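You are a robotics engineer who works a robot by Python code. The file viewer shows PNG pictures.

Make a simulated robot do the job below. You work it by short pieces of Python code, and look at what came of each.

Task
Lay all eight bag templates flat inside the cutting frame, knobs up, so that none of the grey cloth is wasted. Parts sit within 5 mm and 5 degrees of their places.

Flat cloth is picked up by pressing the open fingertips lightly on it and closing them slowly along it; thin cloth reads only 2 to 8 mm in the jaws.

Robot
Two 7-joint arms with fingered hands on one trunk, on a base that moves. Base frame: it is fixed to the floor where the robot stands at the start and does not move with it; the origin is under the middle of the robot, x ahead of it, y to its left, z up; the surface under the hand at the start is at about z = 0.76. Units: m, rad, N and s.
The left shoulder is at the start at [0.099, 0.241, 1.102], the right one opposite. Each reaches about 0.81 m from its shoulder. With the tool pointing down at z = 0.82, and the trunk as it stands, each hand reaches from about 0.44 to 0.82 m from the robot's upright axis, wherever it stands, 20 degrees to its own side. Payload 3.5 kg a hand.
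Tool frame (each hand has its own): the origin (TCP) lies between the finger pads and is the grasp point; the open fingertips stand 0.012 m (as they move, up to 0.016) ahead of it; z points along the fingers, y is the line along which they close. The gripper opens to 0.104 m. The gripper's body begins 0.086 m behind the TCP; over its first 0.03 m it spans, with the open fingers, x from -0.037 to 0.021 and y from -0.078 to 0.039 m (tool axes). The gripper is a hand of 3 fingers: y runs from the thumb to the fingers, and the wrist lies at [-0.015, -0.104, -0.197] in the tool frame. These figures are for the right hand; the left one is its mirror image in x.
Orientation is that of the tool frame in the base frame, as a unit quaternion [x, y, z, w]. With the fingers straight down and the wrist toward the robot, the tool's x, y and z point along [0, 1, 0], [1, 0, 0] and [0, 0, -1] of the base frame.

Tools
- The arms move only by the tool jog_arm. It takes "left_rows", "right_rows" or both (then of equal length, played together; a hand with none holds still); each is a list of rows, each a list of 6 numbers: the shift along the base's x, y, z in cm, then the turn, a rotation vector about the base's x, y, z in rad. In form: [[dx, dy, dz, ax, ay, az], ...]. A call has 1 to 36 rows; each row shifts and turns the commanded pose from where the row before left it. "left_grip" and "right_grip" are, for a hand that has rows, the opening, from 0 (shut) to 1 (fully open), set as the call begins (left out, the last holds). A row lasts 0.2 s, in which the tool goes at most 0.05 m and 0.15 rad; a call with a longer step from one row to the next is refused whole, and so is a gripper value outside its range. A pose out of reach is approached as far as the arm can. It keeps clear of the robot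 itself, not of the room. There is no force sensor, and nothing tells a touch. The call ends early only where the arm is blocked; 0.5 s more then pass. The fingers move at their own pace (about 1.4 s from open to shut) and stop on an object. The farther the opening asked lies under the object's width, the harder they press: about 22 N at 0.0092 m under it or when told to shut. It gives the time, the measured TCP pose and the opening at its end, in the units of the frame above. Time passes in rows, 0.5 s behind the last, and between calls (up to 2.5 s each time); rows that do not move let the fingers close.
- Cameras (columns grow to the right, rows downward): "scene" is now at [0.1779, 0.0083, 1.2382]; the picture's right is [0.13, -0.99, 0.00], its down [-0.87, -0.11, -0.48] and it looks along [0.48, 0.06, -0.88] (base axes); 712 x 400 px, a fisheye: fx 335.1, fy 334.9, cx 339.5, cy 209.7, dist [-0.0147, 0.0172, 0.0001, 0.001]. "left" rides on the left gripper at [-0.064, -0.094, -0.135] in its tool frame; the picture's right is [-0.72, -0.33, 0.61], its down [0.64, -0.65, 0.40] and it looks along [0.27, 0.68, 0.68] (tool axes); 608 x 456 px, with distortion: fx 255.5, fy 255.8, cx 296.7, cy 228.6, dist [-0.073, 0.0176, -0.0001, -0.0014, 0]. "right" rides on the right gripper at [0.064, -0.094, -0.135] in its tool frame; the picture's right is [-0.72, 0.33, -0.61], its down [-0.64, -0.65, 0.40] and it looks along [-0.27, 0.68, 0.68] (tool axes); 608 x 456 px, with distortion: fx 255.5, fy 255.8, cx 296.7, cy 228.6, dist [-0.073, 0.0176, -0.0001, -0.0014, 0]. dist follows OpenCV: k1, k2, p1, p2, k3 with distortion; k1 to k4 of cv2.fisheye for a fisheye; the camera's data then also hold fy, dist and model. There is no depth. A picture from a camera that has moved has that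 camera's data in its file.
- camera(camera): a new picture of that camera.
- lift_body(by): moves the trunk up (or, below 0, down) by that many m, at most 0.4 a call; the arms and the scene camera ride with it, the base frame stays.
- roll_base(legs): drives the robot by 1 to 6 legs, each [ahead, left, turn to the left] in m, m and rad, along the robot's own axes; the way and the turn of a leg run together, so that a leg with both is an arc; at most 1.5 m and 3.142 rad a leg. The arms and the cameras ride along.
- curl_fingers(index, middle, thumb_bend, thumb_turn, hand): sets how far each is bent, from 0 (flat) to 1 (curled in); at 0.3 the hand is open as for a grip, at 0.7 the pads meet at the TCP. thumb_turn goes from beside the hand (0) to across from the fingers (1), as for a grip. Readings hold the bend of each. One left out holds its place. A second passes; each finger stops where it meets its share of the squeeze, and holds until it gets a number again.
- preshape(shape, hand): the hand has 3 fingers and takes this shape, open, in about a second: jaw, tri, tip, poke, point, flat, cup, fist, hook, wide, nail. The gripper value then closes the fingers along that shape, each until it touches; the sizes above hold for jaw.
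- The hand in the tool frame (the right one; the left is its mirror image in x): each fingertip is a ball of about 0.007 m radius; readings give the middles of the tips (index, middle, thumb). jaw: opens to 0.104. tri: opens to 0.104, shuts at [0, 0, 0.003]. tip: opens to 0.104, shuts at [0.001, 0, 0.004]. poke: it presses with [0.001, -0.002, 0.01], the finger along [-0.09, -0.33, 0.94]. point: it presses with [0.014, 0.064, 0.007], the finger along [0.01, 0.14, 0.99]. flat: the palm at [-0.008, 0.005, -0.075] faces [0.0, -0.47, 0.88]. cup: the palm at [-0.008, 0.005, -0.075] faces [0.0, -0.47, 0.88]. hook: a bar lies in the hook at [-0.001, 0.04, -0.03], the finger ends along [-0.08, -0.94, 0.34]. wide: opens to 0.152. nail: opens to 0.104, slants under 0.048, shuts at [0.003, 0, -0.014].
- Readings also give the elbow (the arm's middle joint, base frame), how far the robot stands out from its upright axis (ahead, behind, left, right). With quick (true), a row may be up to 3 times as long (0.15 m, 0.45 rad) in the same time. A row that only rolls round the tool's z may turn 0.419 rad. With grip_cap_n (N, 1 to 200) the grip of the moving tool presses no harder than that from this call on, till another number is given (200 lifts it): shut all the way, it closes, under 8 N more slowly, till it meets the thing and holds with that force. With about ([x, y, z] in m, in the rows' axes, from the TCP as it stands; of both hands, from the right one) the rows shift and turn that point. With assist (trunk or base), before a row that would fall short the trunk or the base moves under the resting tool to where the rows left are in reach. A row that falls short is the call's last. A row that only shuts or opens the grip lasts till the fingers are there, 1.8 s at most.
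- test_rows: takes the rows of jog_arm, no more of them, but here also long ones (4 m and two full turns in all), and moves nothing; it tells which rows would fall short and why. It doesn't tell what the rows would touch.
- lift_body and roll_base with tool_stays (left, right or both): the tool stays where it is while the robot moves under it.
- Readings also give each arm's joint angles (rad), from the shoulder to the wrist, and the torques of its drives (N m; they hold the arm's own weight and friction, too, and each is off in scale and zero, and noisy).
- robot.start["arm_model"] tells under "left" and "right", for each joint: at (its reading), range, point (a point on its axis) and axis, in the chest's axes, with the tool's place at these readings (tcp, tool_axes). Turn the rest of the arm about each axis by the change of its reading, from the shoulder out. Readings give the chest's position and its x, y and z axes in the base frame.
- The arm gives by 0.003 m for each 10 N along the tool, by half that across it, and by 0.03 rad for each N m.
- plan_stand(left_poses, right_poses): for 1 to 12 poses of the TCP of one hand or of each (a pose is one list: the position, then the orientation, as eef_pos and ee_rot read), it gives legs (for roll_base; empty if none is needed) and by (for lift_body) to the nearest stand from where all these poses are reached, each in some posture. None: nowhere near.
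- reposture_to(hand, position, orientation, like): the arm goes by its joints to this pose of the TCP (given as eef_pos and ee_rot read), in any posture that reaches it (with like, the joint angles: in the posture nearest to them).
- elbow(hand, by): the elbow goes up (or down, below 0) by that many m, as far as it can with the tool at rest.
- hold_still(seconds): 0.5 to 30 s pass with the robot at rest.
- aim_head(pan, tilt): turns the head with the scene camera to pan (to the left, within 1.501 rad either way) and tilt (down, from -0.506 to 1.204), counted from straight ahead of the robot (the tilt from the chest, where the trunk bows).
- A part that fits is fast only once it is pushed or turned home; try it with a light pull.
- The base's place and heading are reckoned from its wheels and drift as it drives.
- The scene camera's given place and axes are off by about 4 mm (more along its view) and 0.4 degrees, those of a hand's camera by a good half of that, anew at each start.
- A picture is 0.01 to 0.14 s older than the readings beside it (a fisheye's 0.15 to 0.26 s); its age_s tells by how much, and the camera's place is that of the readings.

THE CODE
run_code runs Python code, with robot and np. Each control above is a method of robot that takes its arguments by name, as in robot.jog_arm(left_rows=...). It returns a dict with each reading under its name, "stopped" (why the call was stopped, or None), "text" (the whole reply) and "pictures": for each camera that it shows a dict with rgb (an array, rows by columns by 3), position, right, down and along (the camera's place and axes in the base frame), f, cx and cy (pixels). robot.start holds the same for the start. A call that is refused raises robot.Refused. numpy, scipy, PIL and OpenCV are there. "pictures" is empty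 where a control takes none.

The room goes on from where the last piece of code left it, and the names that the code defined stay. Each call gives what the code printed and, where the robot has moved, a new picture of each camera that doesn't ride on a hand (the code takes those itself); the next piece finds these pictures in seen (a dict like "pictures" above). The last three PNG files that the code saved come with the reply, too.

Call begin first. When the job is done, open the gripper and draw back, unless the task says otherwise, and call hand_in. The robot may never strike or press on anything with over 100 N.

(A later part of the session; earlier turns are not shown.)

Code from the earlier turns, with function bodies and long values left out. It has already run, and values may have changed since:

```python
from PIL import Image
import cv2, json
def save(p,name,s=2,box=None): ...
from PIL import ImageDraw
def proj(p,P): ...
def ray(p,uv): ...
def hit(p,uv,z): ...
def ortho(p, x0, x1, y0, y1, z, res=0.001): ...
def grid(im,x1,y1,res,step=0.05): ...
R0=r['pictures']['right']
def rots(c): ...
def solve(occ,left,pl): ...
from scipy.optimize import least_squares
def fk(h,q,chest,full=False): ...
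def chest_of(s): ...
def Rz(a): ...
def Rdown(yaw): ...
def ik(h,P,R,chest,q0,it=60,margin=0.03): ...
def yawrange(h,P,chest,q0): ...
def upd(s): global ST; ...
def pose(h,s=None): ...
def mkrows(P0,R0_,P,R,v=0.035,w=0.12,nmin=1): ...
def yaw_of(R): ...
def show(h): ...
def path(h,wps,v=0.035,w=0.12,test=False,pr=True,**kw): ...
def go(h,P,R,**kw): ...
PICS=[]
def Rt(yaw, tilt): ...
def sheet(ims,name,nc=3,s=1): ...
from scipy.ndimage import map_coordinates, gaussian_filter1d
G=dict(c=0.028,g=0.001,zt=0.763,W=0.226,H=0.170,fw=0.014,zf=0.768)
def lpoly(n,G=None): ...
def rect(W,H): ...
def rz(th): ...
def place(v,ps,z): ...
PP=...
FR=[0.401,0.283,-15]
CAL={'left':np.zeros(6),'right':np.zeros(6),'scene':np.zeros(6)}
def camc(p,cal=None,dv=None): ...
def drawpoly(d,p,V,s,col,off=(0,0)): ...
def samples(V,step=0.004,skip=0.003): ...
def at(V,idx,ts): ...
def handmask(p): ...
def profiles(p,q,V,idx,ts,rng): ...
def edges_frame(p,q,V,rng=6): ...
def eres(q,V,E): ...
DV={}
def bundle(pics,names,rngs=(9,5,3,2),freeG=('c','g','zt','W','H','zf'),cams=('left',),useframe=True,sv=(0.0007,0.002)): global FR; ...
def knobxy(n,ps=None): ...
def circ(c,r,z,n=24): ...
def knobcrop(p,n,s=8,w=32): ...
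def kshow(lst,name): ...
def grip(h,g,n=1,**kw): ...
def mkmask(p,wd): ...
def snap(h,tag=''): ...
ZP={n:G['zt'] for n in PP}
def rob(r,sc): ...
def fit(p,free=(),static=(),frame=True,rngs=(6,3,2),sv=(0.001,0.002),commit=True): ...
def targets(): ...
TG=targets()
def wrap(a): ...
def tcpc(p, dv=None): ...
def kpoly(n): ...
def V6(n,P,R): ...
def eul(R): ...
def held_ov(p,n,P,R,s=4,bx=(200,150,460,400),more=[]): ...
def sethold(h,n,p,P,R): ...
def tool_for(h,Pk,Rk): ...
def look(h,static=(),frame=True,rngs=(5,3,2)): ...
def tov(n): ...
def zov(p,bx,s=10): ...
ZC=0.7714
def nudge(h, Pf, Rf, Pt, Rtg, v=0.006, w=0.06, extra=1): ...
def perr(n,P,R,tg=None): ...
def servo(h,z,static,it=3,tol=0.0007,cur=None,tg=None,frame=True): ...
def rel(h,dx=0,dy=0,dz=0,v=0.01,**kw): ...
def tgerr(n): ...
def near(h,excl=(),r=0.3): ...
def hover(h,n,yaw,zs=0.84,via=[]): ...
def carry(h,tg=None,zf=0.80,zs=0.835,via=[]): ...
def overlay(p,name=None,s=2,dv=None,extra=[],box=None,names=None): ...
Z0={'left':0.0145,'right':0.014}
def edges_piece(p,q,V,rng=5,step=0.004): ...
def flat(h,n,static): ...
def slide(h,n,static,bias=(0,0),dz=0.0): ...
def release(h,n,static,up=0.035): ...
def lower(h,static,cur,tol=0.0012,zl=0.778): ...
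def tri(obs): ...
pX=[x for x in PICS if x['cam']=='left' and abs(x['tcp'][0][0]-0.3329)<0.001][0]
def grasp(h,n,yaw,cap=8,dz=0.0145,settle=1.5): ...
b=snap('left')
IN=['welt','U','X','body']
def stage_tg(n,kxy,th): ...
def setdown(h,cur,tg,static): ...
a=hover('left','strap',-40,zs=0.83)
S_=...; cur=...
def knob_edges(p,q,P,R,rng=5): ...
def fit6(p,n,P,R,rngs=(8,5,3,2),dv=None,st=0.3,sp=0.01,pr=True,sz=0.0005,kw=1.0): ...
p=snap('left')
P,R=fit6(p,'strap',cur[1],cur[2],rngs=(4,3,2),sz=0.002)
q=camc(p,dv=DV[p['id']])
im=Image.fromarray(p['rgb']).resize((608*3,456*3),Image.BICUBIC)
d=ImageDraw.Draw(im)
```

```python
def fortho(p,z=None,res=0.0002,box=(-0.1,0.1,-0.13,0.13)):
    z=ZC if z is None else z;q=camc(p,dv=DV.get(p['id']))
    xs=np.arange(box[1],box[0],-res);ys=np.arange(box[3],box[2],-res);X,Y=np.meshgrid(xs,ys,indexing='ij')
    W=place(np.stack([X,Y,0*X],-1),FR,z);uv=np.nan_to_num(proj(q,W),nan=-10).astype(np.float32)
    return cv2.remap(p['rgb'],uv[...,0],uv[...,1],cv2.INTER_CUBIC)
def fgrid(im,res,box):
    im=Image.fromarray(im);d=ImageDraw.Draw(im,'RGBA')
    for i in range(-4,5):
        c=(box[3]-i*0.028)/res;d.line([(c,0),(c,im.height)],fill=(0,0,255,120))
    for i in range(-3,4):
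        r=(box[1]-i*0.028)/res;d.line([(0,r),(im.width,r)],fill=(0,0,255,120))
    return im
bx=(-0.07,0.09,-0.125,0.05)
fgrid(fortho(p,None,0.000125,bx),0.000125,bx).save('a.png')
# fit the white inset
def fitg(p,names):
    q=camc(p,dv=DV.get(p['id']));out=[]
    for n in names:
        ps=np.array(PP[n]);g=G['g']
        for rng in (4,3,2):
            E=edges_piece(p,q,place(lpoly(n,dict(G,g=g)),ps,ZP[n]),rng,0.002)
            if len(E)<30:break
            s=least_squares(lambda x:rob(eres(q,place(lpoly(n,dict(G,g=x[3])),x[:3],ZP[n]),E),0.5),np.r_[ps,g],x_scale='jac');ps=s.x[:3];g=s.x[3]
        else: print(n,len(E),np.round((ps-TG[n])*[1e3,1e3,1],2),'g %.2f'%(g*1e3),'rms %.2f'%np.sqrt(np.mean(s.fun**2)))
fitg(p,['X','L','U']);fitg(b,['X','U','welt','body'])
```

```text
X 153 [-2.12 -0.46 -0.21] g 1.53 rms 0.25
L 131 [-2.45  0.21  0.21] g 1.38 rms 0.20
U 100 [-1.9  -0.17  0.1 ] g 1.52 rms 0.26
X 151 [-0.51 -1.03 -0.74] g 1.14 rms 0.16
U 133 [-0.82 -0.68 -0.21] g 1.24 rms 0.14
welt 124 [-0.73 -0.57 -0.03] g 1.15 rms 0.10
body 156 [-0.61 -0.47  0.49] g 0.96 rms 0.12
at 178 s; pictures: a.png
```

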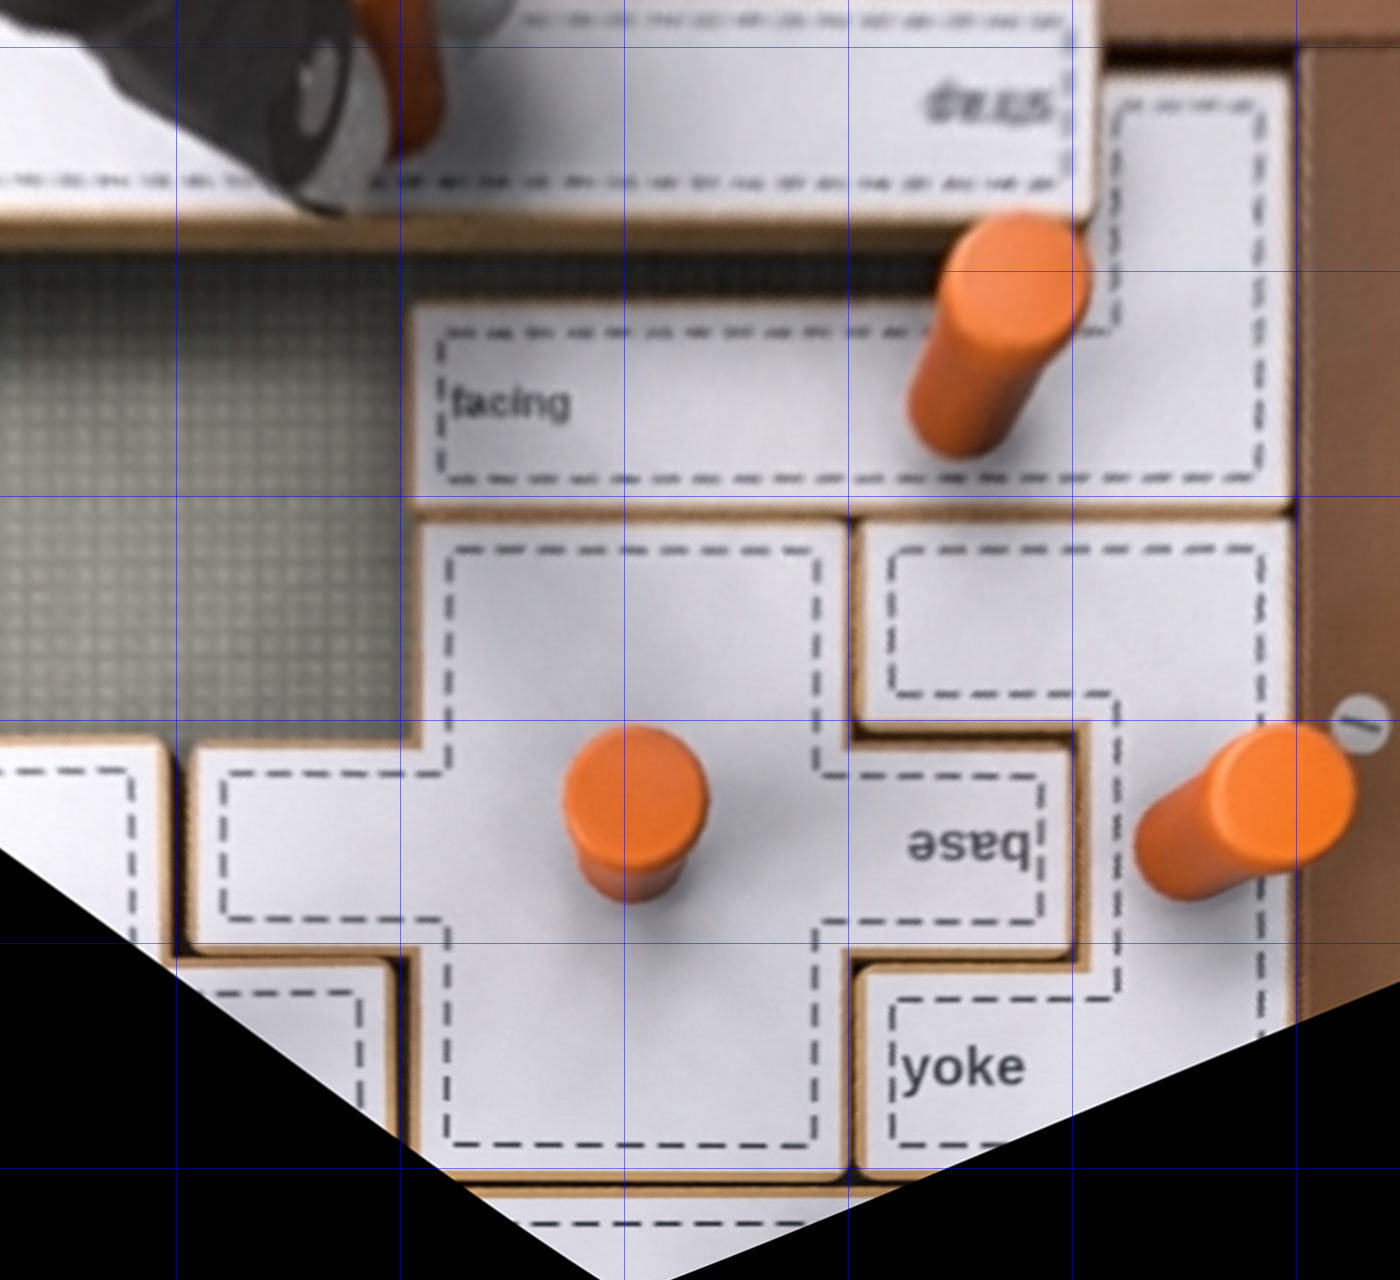

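```python
G['g']=0.0013
def multifit(pics,free,rngs=(3,2),sv=(0.0007,0.0015),commit=True,static=()):
    pp={n:np.array(PP[n],float) for n in free};dvs=np.zeros((len(pics),6));VF=place(rect(G['W'],G['H']),FR,G['zf'])
    for rng in rngs:
        obs=[]
        for k,p in enumerate(pics):
            q=camc(p,dv=dvs[k] if rng!=rngs[0] else DV.get(p['id']))
            for n in list(free)+list(static):
                E=edges_piece(p,q,place(lpoly(n),pp.get(n,PP[n]),ZP[n]),rng,0.005)
                if len(E)>4:obs.append((k,n,E))
            E=edges_frame(p,q,VF,rng)
            if len(E)>4:obs.append((k,'F',E))
        m=3*len(free)
        def f(x):
            dv=x[m:].reshape(-1,6);qs=[camc(p,dv=dv[k]) for k,p in enumerate(pics)];Vs={n:place(lpoly(n),x[3*i:3*i+3],ZP[n]) for i,n in enumerate(free)};Vs['F']=VF
            for n in static:Vs[n]=place(lpoly(n),PP[n],ZP[n])
            return np.r_[np.concatenate([rob(eres(qs[k],Vs[n],E),0.5) for k,n,E in obs]),(dv/np.repeat(sv,3)).ravel()]
        s=least_squares(f,np.r_[np.ravel([pp[n] for n in free]),dvs.ravel()],x_scale='jac',max_nfev=15)
        pp={n:s.x[3*i:3*i+3] for i,n in enumerate(free)};dvs=s.x[m:].reshape(-1,6)
    print('rms %.2f'%np.sqrt(np.mean(s.fun**2)))
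    for k,p in enumerate(pics):DV[p['id']]=dvs[k]
    for n in free:
        if commit:PP[n]=list(pp[n])
        print(n,end='');perr(n,np.r_[knobxy(n,pp[n]),ZP[n]],rz(pp[n][2]))
rec=PICS[-10:];print([np.round(x['tcp'][0],3).tolist() for x in rec])
multifit([rec[0],rec[1],rec[3],rec[4],rec[6],rec[9]],IN)
```

```text
[[0.415, 0.208, 0.785], [0.414, 0.206, 0.819], [0.531, 0.217, 0.813], [0.533, 0.218, 0.782], [0.534, 0.217, 0.8], [0.458, 0.266, 0.816], [0.46, 0.269, 0.795], [0.459, 0.267, 0.797], [0.459, 0.268, 0.796], [0.459, 0.268, 0.796]]
rms 0.38
welt  ERR up -1.29 left -0.82 mm, th 0.18, max corner 1.46 mm, z 0.0..0.0
U  ERR up -1.38 left -0.93 mm, th -0.00, max corner 1.38 mm, z 0.0..0.0
X  ERR up -1.53 left -1.22 mm, th -0.15, max corner 1.67 mm, z 0.0..0.0
body  ERR up -0.90 left -0.34 mm, th 0.53, max corner 1.53 mm, z 0.0..0.0
L  ERR up -1.83 left -0.64 mm, th 0.20, max corner 2.07 mm, z 0.0..0.0
at 178 s; pictures: none, as the robot has not moved
```

```python
Z0['left']=0.0155
TG0={n:list(v) for n,v in TG.items()}
def bias(n,up,left): TG[n]=list(np.array(TG0[n])+np.r_[(rz(FR[2])@[up,left,0])[:2],0])
bias('strap',-0.0005,0.0002)
cur=look('left',S_);perr('strap',*cur[1:])
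cur,ok=lower('left',S_,cur,tol=0.0014,zl=0.779)
overlay(cur[0],'a.png',4,DV[cur[0]['id']],box=(200,150,460,420),names=[]);
```

```text
fit {'welt': 14, 'U': 68, 'X': 93, 'body': 29, 'L': 88, 'F': 31} rms 0.35 dv [-0.8 -0.5  0.1  0.9 -0.6  0.3]
fit6 strap 126 23 rms 0.20 foot [0.4611 0.2662 0.7811] normal [-0.035  0.004  0.999] tilt 2.0 th -14.54
in tool [-0.0008  0.0006  0.0159] n [-0.036  0.069 -0.997] rel yaw 18.18
  ERR up -0.26 left -0.64 mm, th 0.03, max corner 0.65 mm, z 8.8..10.6
fit {'welt': 14, 'U': 69, 'X': 93, 'body': 33, 'L': 91, 'F': 37} rms 0.36 dv [-0.1  0.9 -0.2  0.2 -0.1 -0.1]
fit6 strap 127 23 rms 0.24 foot [0.4625 0.2675 0.7783] normal [-0.008 -0.008  1.   ] tilt 0.6 th -13.97
in tool [0.0005 0.0018 0.015 ] n [-0.045  0.064 -0.997] rel yaw 18.65
  ERR up 0.86 left 0.93 mm, th 0.59, max corner 1.72 mm, z 6.0..7.7
fit {'welt': 17, 'U': 69, 'X': 93, 'body': 32, 'L': 88, 'F': 32} rms 0.34 dv [-0.1  0.3  0.3  0.5 -0.9 -0.3]
fit6 strap 128 28 rms 0.23 foot [0.4615 0.2664 0.7789] normal [-0.014  0.005  1.   ] tilt 0.8 th -13.17
in tool [0.0012 0.0006 0.015 ] n [-0.047  0.056 -0.997] rel yaw 19.98
  ERR up 0.17 left -0.35 mm, th 1.39, max corner 2.18 mm, z 7.1..7.8
fit {'welt': 18, 'U': 70, 'X': 94, 'body': 33, 'L': 88, 'F': 29} rms 0.36 dv [ 1.5  0.1  0.2  1.   0.4 -1.4]
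fit6 strap 120 27 rms 0.20 foot [0.4627 0.2669 0.7787] normal [-0.006 -0.005  1.   ] tilt 0.4 th -14.47
in tool [0.0031 0.0007 0.0151] n [-0.057  0.057 -0.997] rel yaw 20.14
  ERR up 1.17 left 0.47 mm, th 0.09, max corner 1.30 mm, z 6.7..7.8
  ERR up 1.17 left 0.47 mm, th 0.09, max corner 1.30 mm, z 6.7..7.8
fit {'welt': 19, 'U': 70, 'X': 94, 'body': 34, 'L': 88, 'F': 46} rms 0.36 dv [ 0.3  0.5 -0.6  0.3  0.7 -0.3]
fit6 strap 121 27 rms 0.18 foot [0.4598 0.2664 0.7737] normal [-0.011  0.007  1.   ] tilt 0.7 th -14.79
in tool [0.0012 0.0028 0.0152] n [-0.054  0.033 -0.998] rel yaw 19.79
  ERR up -1.53 left -0.77 mm, th -0.22, max corner 1.85 mm, z 1.8..2.8
left [0.4574 0.2678 0.7889] yaw -34.5 tilt 4.06 w 0.0031 q [0.677, 1.103, -1.054, 1.824, 1.033, -0.579, 0.11] t 181.1
fit {'strap': 78, 'welt': 19, 'U': 70, 'X': 94, 'body': 34, 'L': 88, 'F': 46} rms 0.35 dv [ 0.2  0.4 -0.5  0.   1.1 -0.4]
   strap [  0.4617   0.2673 -14.4564] change mm/deg [0.21 0.51 0.11]
  ERR up 0.07 left 0.55 mm, th 0.11, max corner 0.57 mm, z 0.0..0.0
at 181 s; pictures: scene, a.png
```

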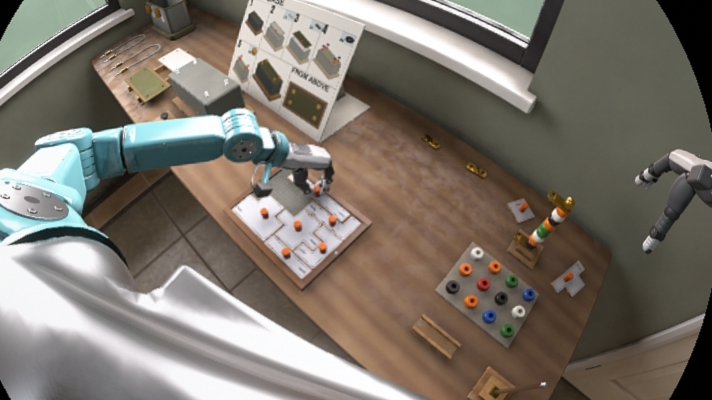

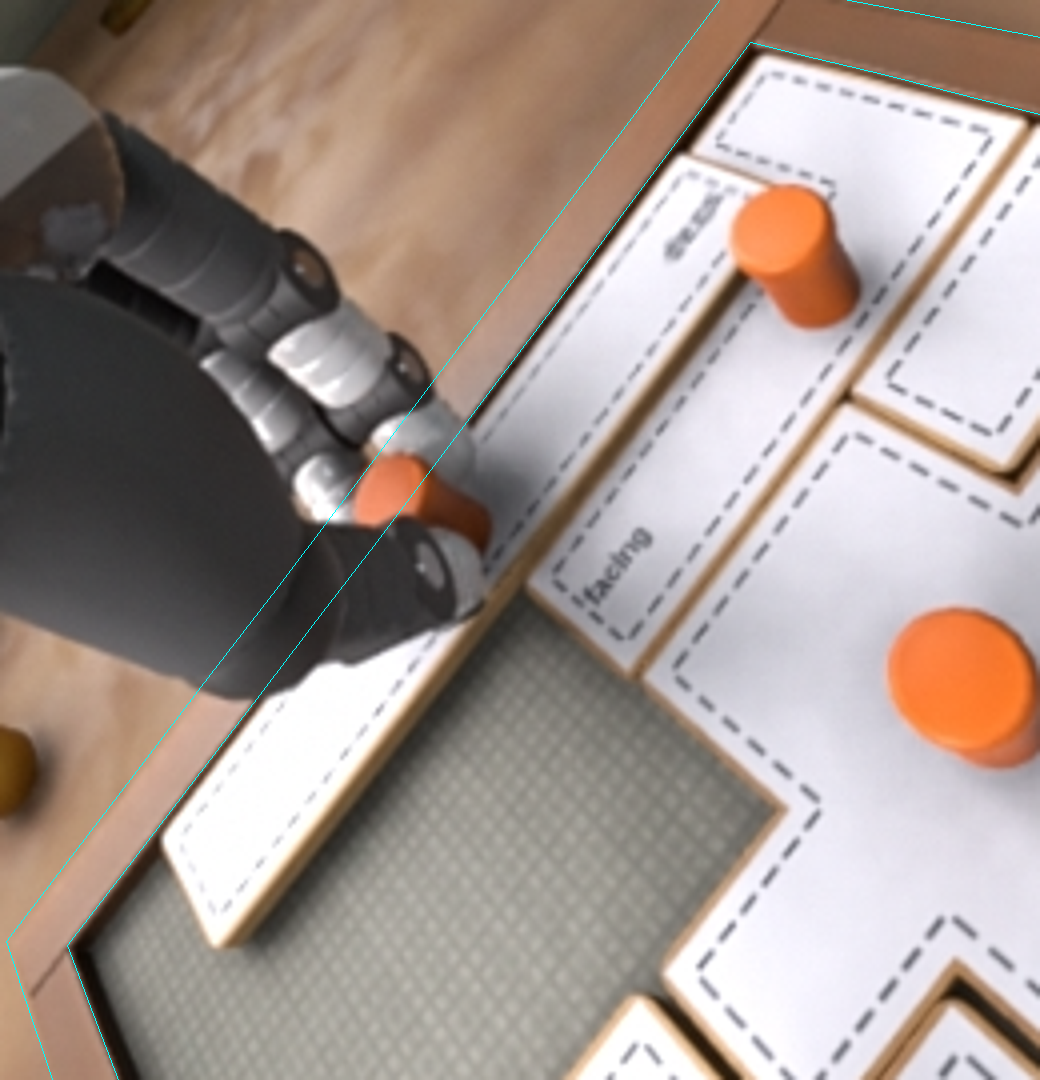

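```python
bias('strap',0.0004,-0.0008)
nudge('left',cur[1],cur[2],[*knobxy('strap',TG['strap']),ZC-0.0002],rz(TG['strap'][2]),v=0.002)
cur=look('left',S_);perr('strap',*cur[1:]);show('left');fit(cur[0],['strap'],S_,rngs=(4,3,2));tgerr('strap')
overlay(cur[0],'a.png',4,DV[cur[0]['id']],box=(200,150,460,420),names=[]);
```

```text
fit {'welt': 16, 'U': 69, 'X': 93, 'body': 30, 'L': 94, 'F': 44} rms 0.35 dv [-0.2  0.4  0.9  0.5 -0.1 -0.6]
fit6 strap 127 22 rms 0.23 foot [0.4624 0.2653 0.7706] normal [0.001 0.002 1.   ] tilt 0.1 th -14.76
in tool [0.002  0.0006 0.0149] n [-0.056  0.033 -0.998] rel yaw 19.82
  ERR up 0.39 left -0.23 mm, th -0.19, max corner 0.67 mm, z -1.0..-0.6
left [0.4602 0.2648 0.7862] yaw -34.5 tilt 3.81 w 0.0031 q [0.689, 1.086, -1.059, 1.803, 1.047, -0.595, 0.096] t 181.8
fit {'strap': 86, 'welt': 16, 'U': 69, 'X': 92, 'body': 30, 'L': 94, 'F': 44} rms 0.31 dv [-0.1  0.4  0.9  0.5 -0.3 -0.6]
   strap [  0.4617   0.2649 -14.6868] change mm/deg [ 0.02 -2.38 -0.23]
  ERR up -0.21 left -0.75 mm, th -0.12, max corner 0.78 mm, z 0.0..0.0
at 182 s; pictures: scene, a.png
```

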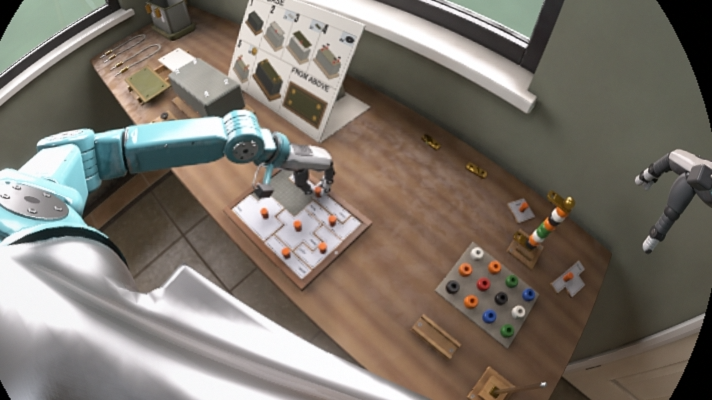

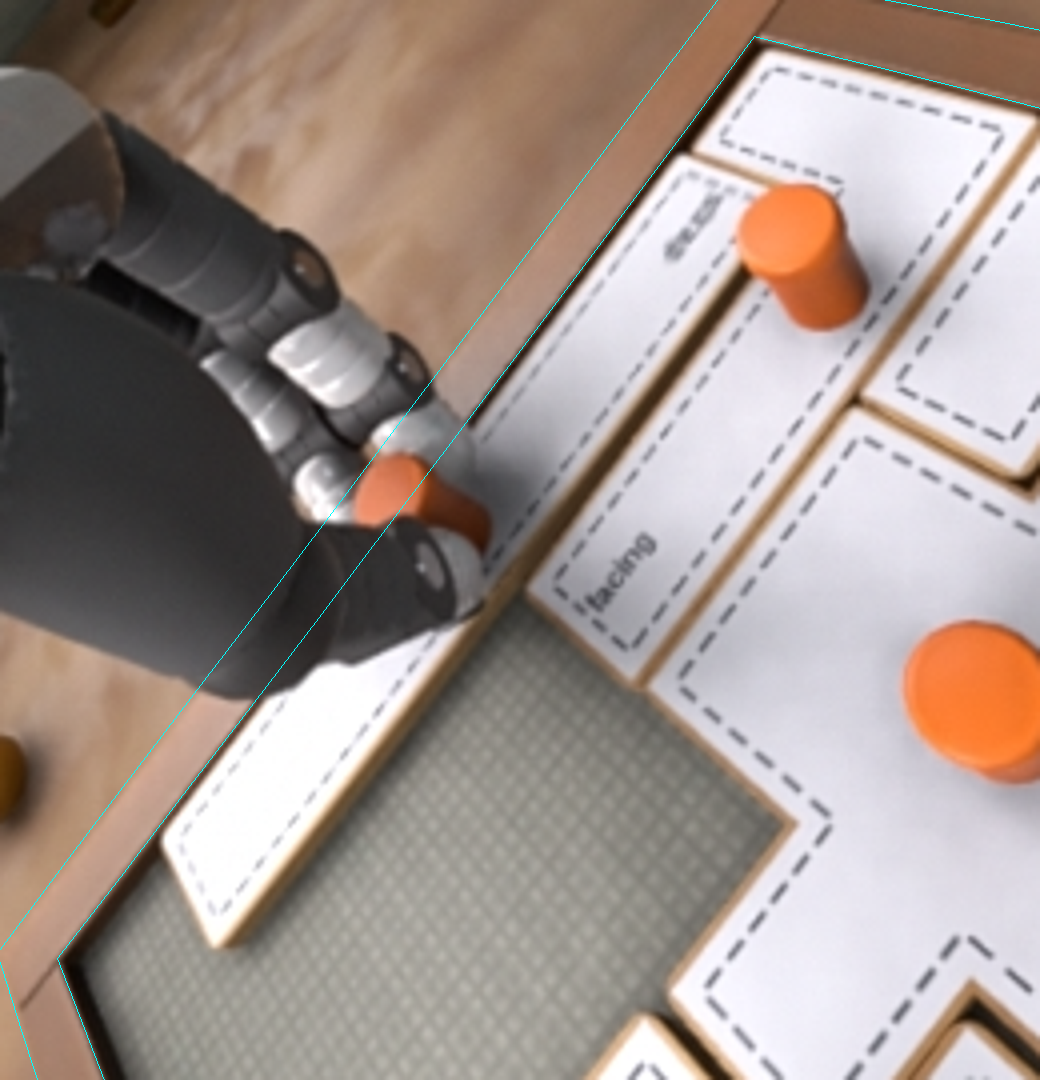

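```python
a=release('left','strap',S_);IN.append('strap');TG['strap']=list(TG0['strap'])
go('left',[0.42,0.37,0.89],Rt(-20,20));b=snap('left')
go('left',[0.45,0.33,0.90],Rt(-50,20));b2=snap('left')
multifit([a,b,b2],IN)
save(fortho(b,None,0.0002),'a.png',1)
```

```text
grip 0.0145 [[-0.0079, 0.0148, 0.0039], [0.009, 0.0145, 0.0033], [-0.0004, -0.0156, 0.0029]] [0.64, 0.65, 0.65, 1.0] t 183.0
grip 0.0281 [[-0.0078, 0.022, 0.0033], [0.0094, 0.0224, 0.0047], [0.0007, -0.0228, 0.0033]] [0.58, 0.58, 0.59, 1.0] t 184.0
fit {'strap': 100, 'welt': 24, 'U': 76, 'X': 105, 'body': 36, 'L': 93, 'F': 49} rms 0.31 dv [ 0.2  0.5  0.3 -0.6 -0.3 -0.4]
   strap [  0.4606   0.2654 -14.6913] change mm/deg [-1.09  0.51 -0.  ]
  ERR up -1.39 left -0.53 mm, th -0.13, max corner 1.57 mm, z 0.0..0.0
left [0.4198 0.371  0.8933] yaw -19.8 tilt 19.69 w 0.0301 q [0.899, 1.306, -0.951, 1.946, 1.257, -1.199, 0.257] t 186.6
   err mm [-0.2  1.   3.3] deg 0.35
left [0.4482 0.3272 0.8994] yaw -50.2 tilt 19.82 w 0.0301 q [1.026, 1.108, -0.995, 1.812, 1.365, -1.309, -0.271] t 188.0
   err mm [-1.8 -2.8 -0.6] deg 0.30
rms 0.24
welt  ERR up -0.62 left -0.73 mm, th 0.23, max corner 0.84 mm, z 0.0..0.0
U  ERR up -0.93 left -0.80 mm, th 0.13, max corner 1.02 mm, z 0.0..0.0
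X  ERR up -1.03 left -1.07 mm, th -0.16, max corner 1.19 mm, z 0.0..0.0
body  ERR up -0.54 left -0.54 mm, th 0.52, max corner 1.17 mm, z 0.0..0.0
L  ERR up -1.52 left -0.60 mm, th 0.07, max corner 1.60 mm, z 0.0..0.0
strap  ERR up -0.72 left -1.11 mm, th -0.14, max corner 1.14 mm, z 0.0..0.0
at 188 s; pictures: scene, a.png
```

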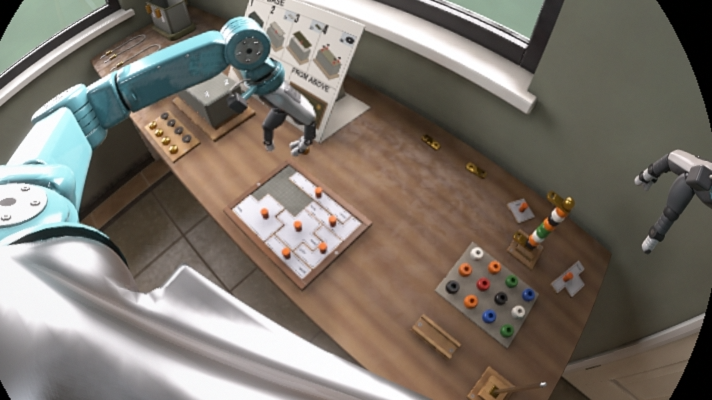

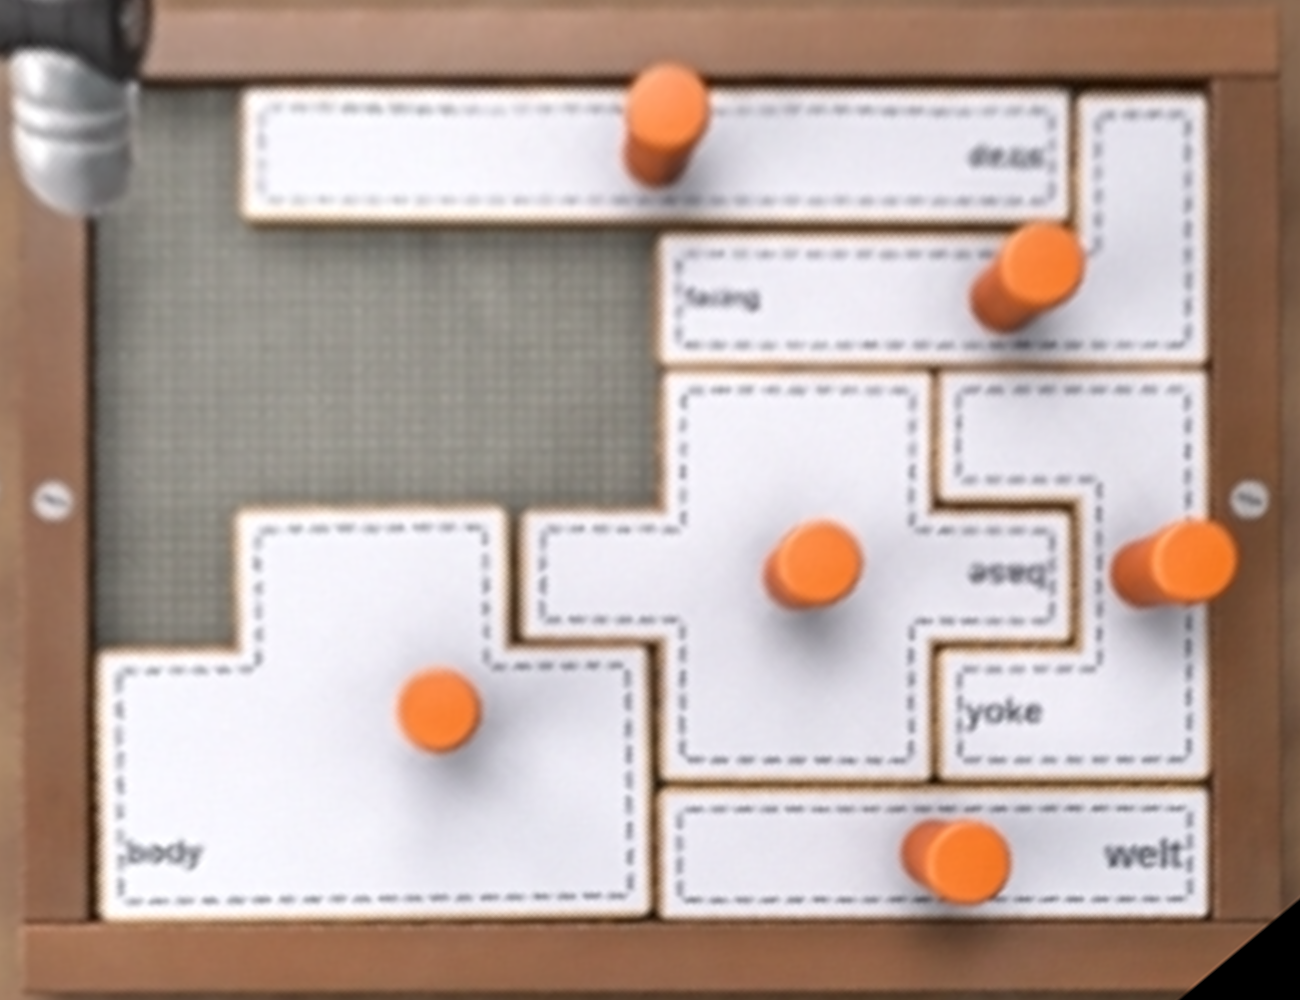

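```python
go('left',[0.40,0.42,0.95],Rt(-10,10))
upd(robot.aim_head(pan=-0.05,tilt=0.95))
upd(robot.preshape(shape='tri',hand='right'));grip('right',0.38)
RP=[]
for P,y,t in [([0.47,-0.33,0.98],0,10),([0.50,-0.34,0.90],-10,10),([0.46,-0.32,0.88],20,10)]:
    tx=go('right',P,Rt(y,t),test=True)
    if not tx.startswith('every'): print(P,tx);continue
    go('right',P,Rt(y,t));RP.append(snap('right'))
sheet([overlay(x,None,1.5) for x in RP],'a.png',2)
```

```text
left [0.4022 0.4232 0.9473] yaw -9.7 tilt 10.35 w 0.0301 q [0.862, 1.635, -0.927, 2.068, 1.368, -0.939, 0.346] t 189.8
   err mm [ 2.2  3.2 -2.7] deg 0.46
grip 0.0389 [[0.0089, 0.0258, 0.0031], [-0.0098, 0.0258, 0.0046], [0.0, -0.0266, 0.0036]] [0.55, 0.56, 0.55, 1.0] t 194.0
right [ 0.4707 -0.3324  0.9806] yaw 0.1 tilt 9.82 w 0.0398 q [0.78, 1.037, -0.457, 2.047, 0.995, -1.609, 0.635] t 195.2
   err mm [ 0.7 -2.4  0.6] deg 0.22
right [ 0.5005 -0.3394  0.8991] yaw -10.0 tilt 10.45 w 0.0398 q [0.698, 0.923, -0.543, 1.873, 0.773, -1.491, 0.737] t 196.3
   err mm [ 0.5  0.6 -0.9] deg 0.50
right [ 0.4591 -0.3181  0.8808] yaw 20.2 tilt 9.87 w 0.0398 q [0.576, 1.051, -0.546, 1.969, 0.993, -1.255, 0.276] t 197.7
   err mm [-0.9  1.9  0.8] deg 0.40
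at 198 s; pictures: scene, a.png
```

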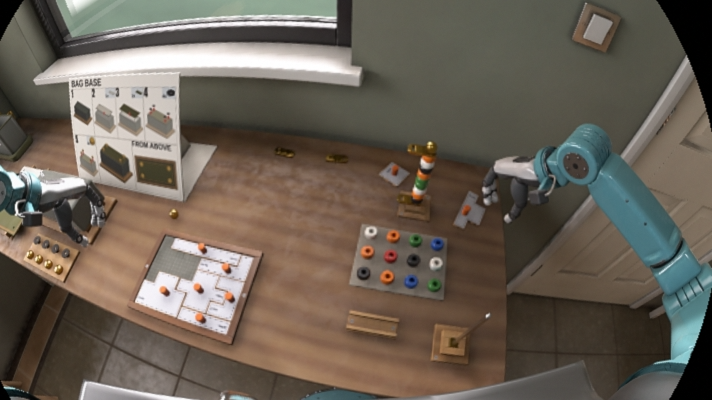

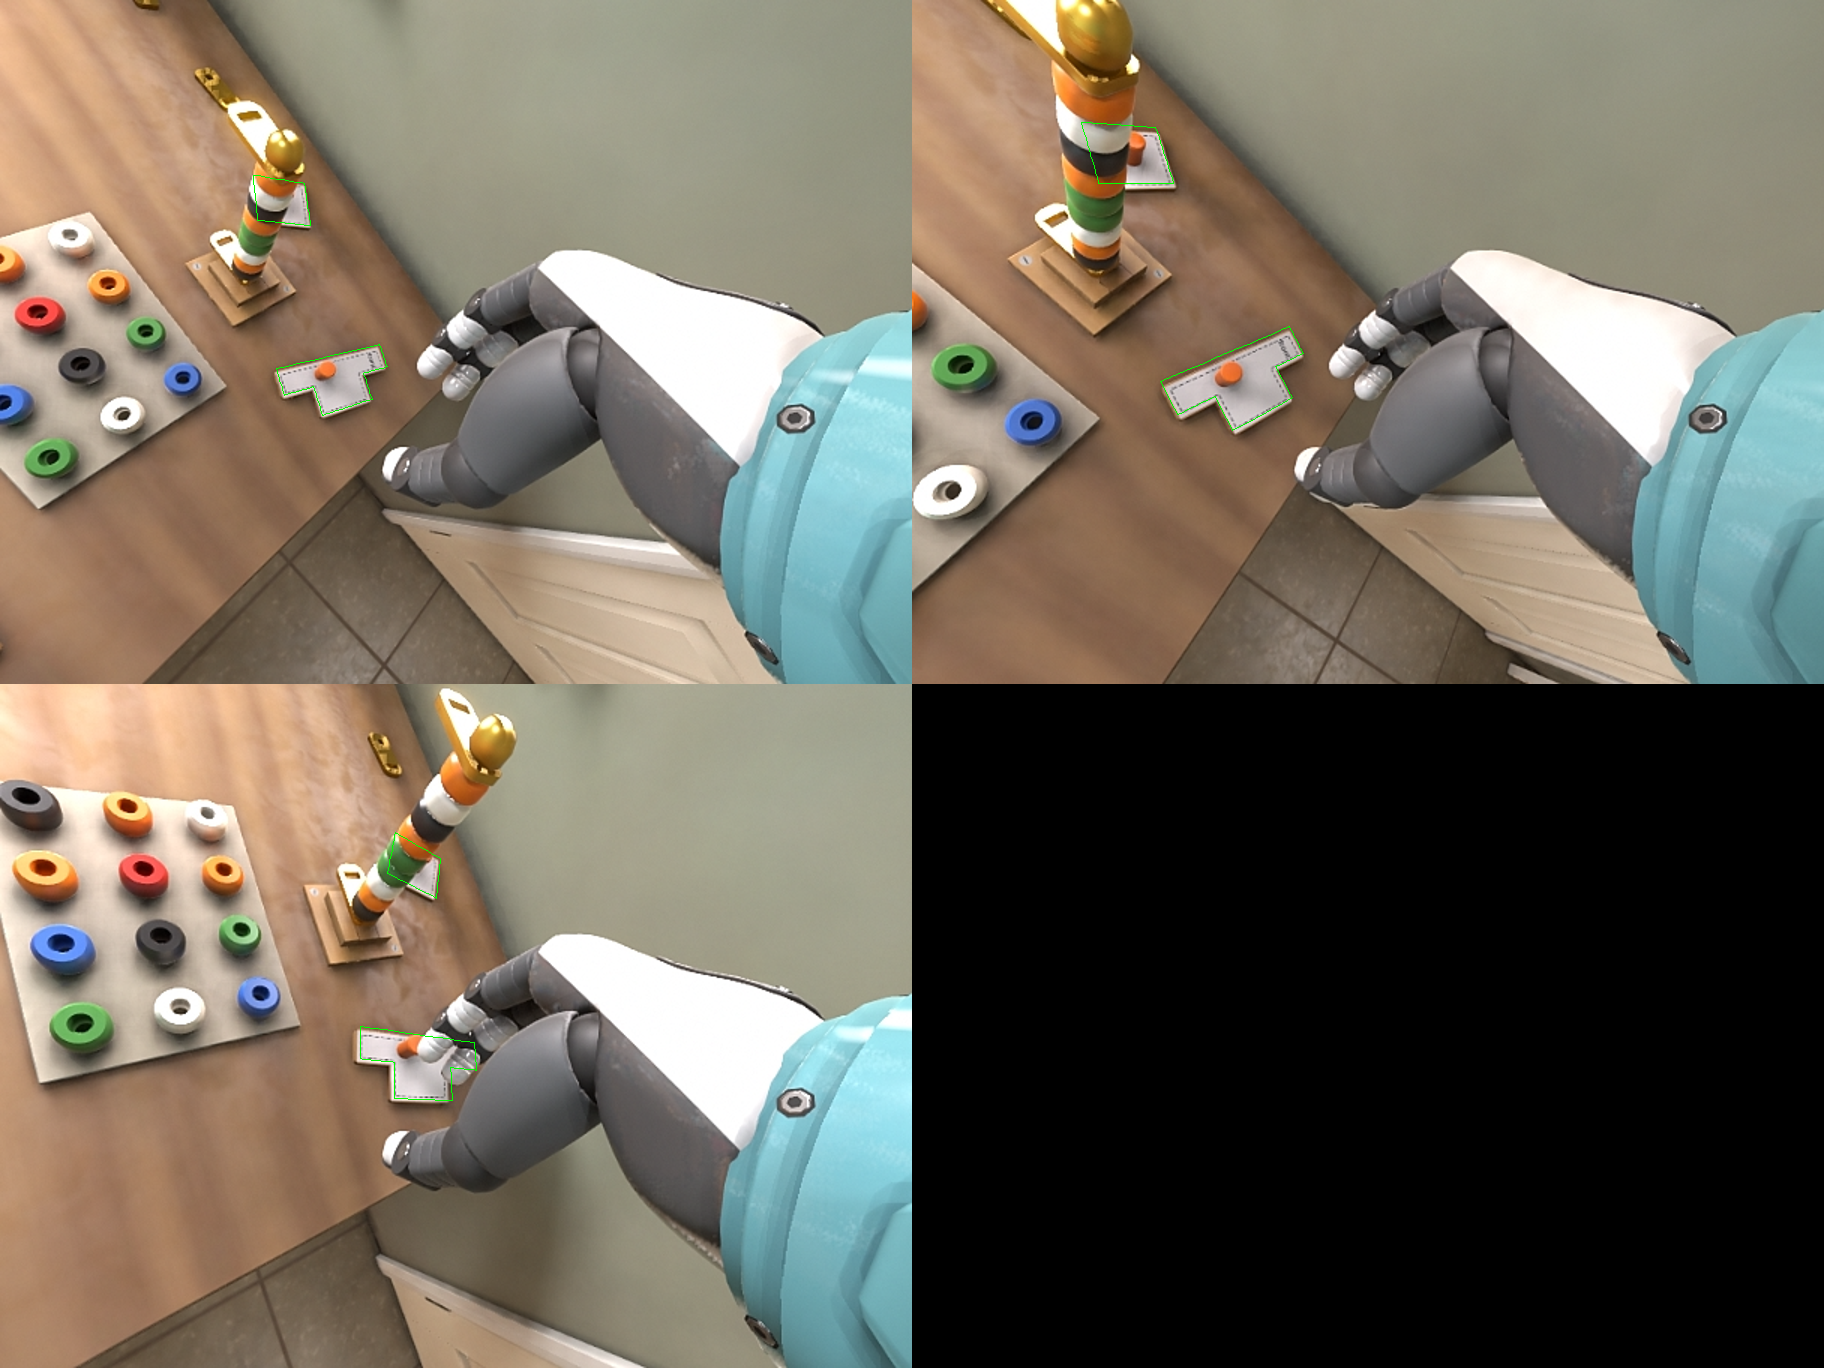

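```python
OLD={'body':[0.6224,0.0111,16.1336],'L':[0.6865,0.2198,-16.6449],'sq':list(PP['sq'])}
pics=[R0]+RP+[PICS[3],pX];x=np.r_[np.zeros(6),PP['T'],np.zeros(6*len(pics))]
for rng in (7,4,2.5):
    def cams(x): return [camc(p,x[:6] if p['cam']=='right' else None,x[9+6*k:15+6*k]+(DV[p['id']] if p['cam']=='left' else 0)) for k,p in enumerate(pics)]
    def Vof(n,x): return place(lpoly(n),x[6:9] if n=='T' else OLD[n],G['zt'])
    qs=cams(x);obs=[]
    for k,p in enumerate(pics):
        for n in (['T','body','L','sq'] if k==0 else ['T','sq'] if p['cam']=='right' else ['T']):
            E=edges_piece(p,qs[k],Vof(n,x),rng,0.003)
            if len(E)>4:obs.append((k,n,E))
    def f(x):
        qs=cams(x);return np.r_[np.concatenate([rob(eres(qs[k],Vof(n,x),E),0.5 if rng<4 else 1.5) for k,n,E in obs]),x[:6]/np.repeat([0.002,0.004],3),(x[9:].reshape(-1,6)/np.repeat([0.0005,0.0012],3)).ravel()]
    s=least_squares(f,x,x_scale='jac');x=s.x
print([(k,n,len(E)) for k,n,E in obs],np.sqrt(np.mean(s.fun**2)));print(np.round(x[:6]*1e3,2),x[6:9],np.round(x[9:].reshape(-1,6)*1e3,1))
CAL['right']=x[:6];PP['T']=list(x[6:9])
print(knobxy('T'))
a=hover('right','T',-10,zs=0.85);overlay(a,'a.png',2,DV[a['id']]);
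```

```text
[(0, 'T', 83), (0, 'body', 115), (0, 'L', 38), (0, 'sq', 43), (1, 'T', 92), (1, 'sq', 35), (2, 'T', 94), (2, 'sq', 33), (3, 'T', 56), (3, 'sq', 28), (4, 'T', 65), (5, 'T', 72)] 0.2367265315550775
[ 1.14 -1.17 -2.74 -0.14  1.27 -0.18] [   0.53769037   -0.32048133 -125.29659113] [[ 0.1  0.1  0.2 -0.4  0.4  0.3]
 [ 0.1 -0.   0.2  0.1  0.3 -0.2]
 [-0.7 -0.4 -0.6  0.8 -1.6  0.1]
 [ 0.6  0.3  0.1 -0.5  1.1 -0.2]
 [ 0.1  0.   0.  -0.3  0.3  0.2]
 [ 0.1 -0.  -0.   0.2  0.2  0.2]]
[ 0.53435329 -0.30096559]
right [ 0.5363 -0.3019  0.8104] yaw -10.0 tilt 0.26 w 0.0398 q [0.557, 0.745, -0.625, 1.747, 0.387, -1.197, 0.82] t 199.5
   err mm [ 1.9 -0.9 -1.2] deg 0.26
fit {'T': 65, 'sq': 23} rms 0.17 dv [ 0.  -0.  -0.4  0.1 -0.2 -0. ]
   T [   0.5376   -0.3212 -125.2205] change mm/deg [-0.12 -0.68  0.08]
at 200 s; pictures: scene, a.png
```

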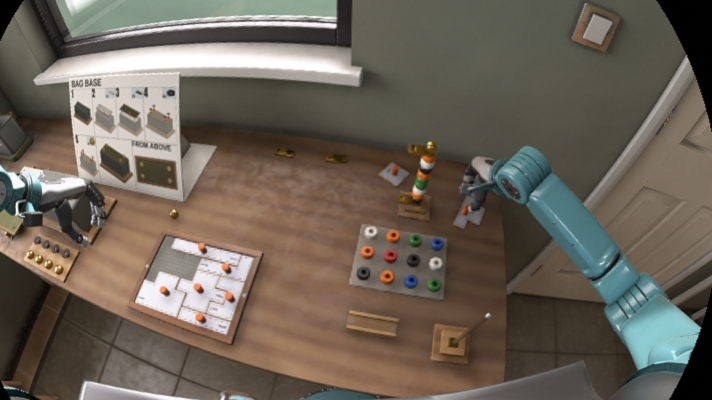

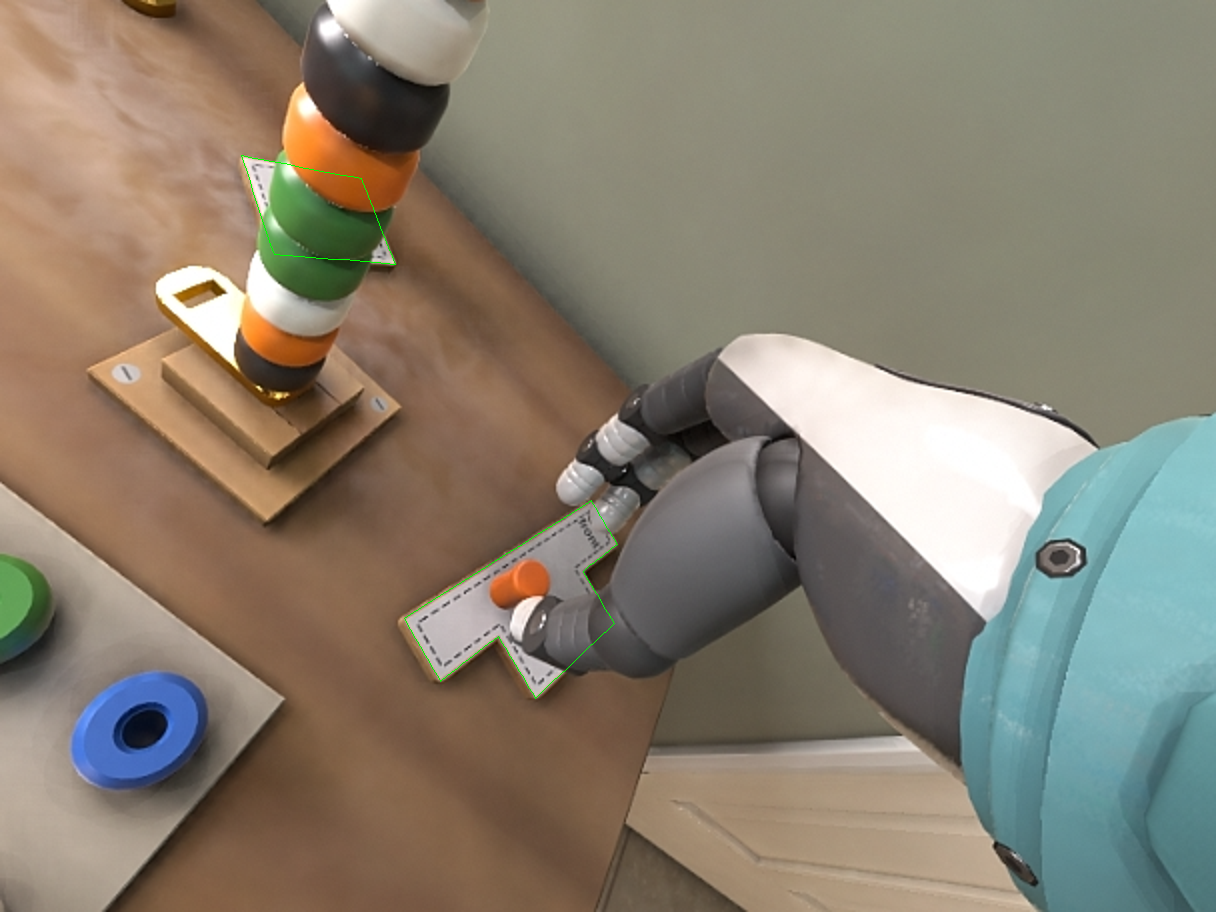

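```python
cur=grasp('right','T',-10)
if cur[1] is not None: save(held_ov(cur[0],'T',*cur[1:],4,(140,170,400,420)),'a.png',1)
print(path('right',[([0.535,-0.30,0.87],Rt(-10,0)),([0.42,-0.30,0.87],Rt(0,0)),([0.41,-0.10,0.87],Rt(20,0)),([0.46,0.04,0.85],Rt(30,0)),([0.46,0.04,0.78],Rt(30,0))],test=True))
```

```text
fit {'T': 32, 'sq': 27} rms 0.23 dv [ 0.9 -0.6 -0.1  0.5  0.7  0.6]
   T [   0.5368   -0.3208 -125.5912] change mm/deg [-0.78  0.36 -0.37]
pre-grasp offset mm [-0.4 -1.  -3.2]
fit {'T': 31, 'sq': 25} rms 0.24 dv [ 0.3 -0.5 -0.6  0.6  0.   0.3]
   T [   0.5379   -0.3207 -125.4321] change mm/deg [ 0.29  0.42 -0.21]
pre-grasp offset mm [0.6 1.  1.6]
fit {'T': 33, 'sq': 26} rms 0.21 dv [ 0.2  0.1 -0.2 -0.   0.1 -0. ]
   T [   0.5375   -0.321  -125.3984] change mm/deg [-0.04  0.13 -0.18]
pre-grasp offset mm [-0.1  0.  -0.2]
grip 0.0062 [[0.0092, 0.0061, 0.0038], [-0.0078, 0.0078, 0.0037], [0.0005, -0.0131, 0.0031]] [0.7, 0.69, 0.66, 1.0] t 203.8
fit {'sq': 24} rms 0.18 dv [ 0.1 -0.3 -0.3  0.4 -0.   0.1]
fit6 T 62 29 rms 0.18 foot [ 0.5349 -0.3013  0.7854] normal [ 0.011 -0.014  1.   ] tilt 1.0 th -130.62
in tool [0.0002 0.001  0.0154] n [-0.018  0.018 -1.   ] rel yaw -120.49
right [ 0.5337 -0.3015  0.8005] yaw -10.1 tilt 0.47 w 0.006 q [0.539, 0.733, -0.627, 1.735, 0.36, -1.182, 0.822] t 206.3
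[[0.0092, 0.0061, 0.0038], [-0.0078, 0.0078, 0.0037], [0.0005, -0.0135, 0.0032]] Z0 0.01474707377705109
every row is in reach
right fingertips at the last pose, as now bent (base frame): [[0.461, 0.052, 0.777], [0.47, 0.037, 0.777], [0.448, 0.035, 0.778]]
at 206 s; pictures: scene, a.png
```

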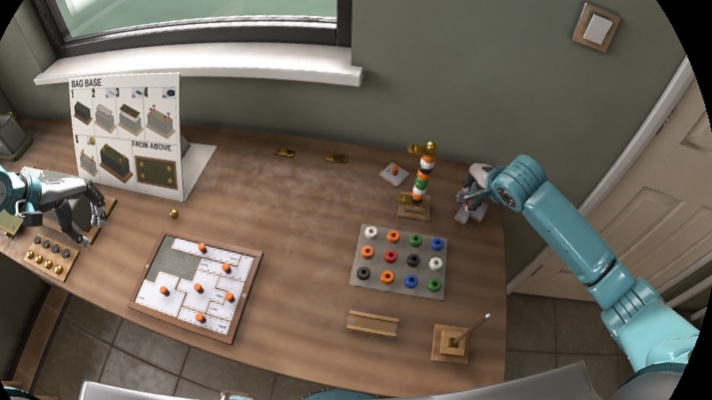

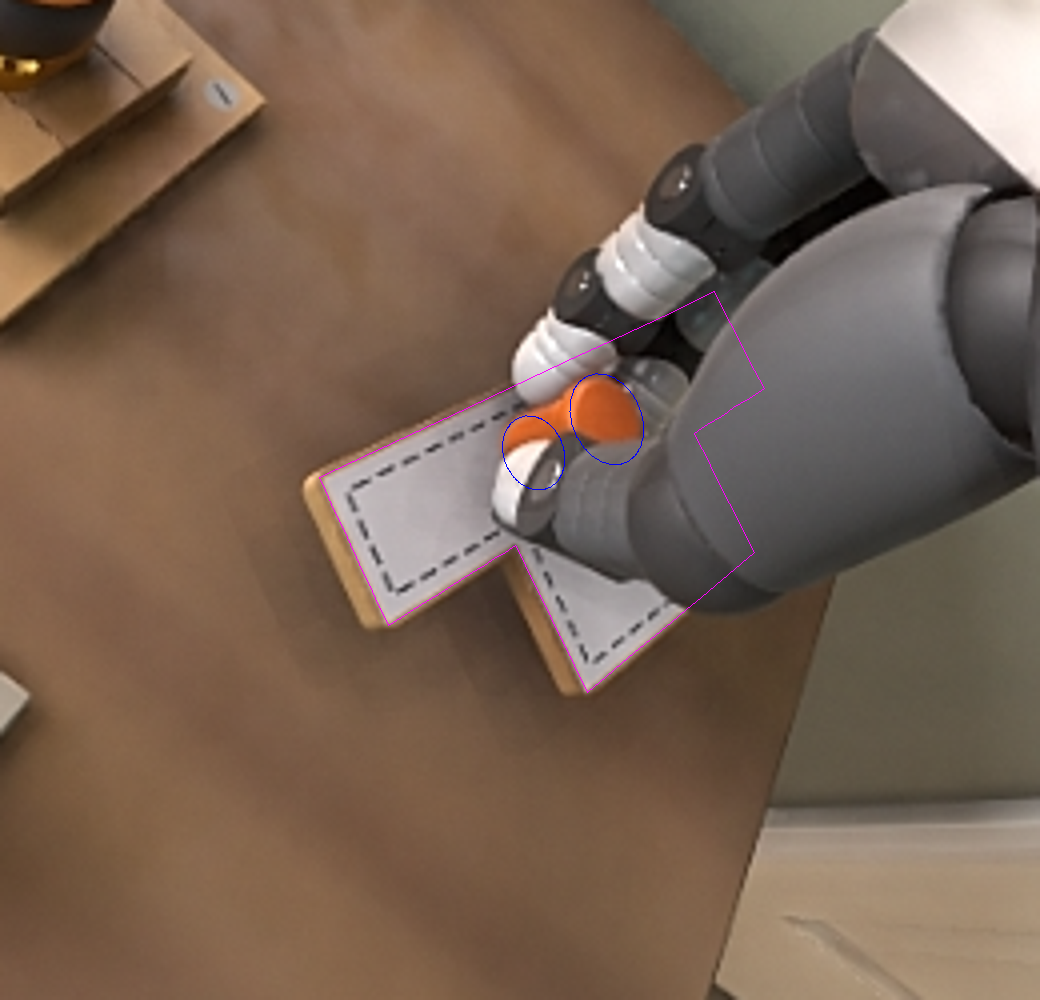

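```python
tg=stage_tg('T',(0.45,0.045),-95)
P2,R2=tool_for('right',[*knobxy('T',tg),0.785],rz(tg[2]))
path('right',[([0.534,-0.301,0.87],Rt(-10,0)),([0.42,-0.30,0.87],Rt(0,0)),([0.41,-0.10,0.87],Rt(20,0)),([P2[0],P2[1],0.85],R2),(P2,R2)],v=0.02)
cur=look('right',['U','L','strap'],rngs=(9,5,3,2));perr('T',*cur[1:],tg)
save(held_ov(cur[0],'T',*cur[1:],2,None),'a.png',1)
```

```text
right [0.4507 0.0457 0.8008] yaw 25.4 tilt 1.27 w 0.0061 q [0.674, 0.141, -1.091, 1.702, 0.122, -1.319, 0.712] t 213.2
   err mm [1.9 1.2 0.4] deg 0.27
fit {'U': 45, 'L': 86, 'strap': 99, 'F': 32} rms 0.33 dv [ 0.5 -0.5  2.2 -0.4  1.3 -0.1]
fit6 T 63 29 rms 0.19 foot [0.4532 0.0466 0.7847] normal [0.033 0.012 0.999] tilt 2.0 th -96.81
in tool [0.0009 0.0004 0.0153] n [-0.022  0.049 -0.999] rel yaw -122.17
  ERR up 2.67 left 2.37 mm, th -1.81, max corner 3.72 mm, z 10.9..14.8
at 213 s; pictures: scene, a.png
```

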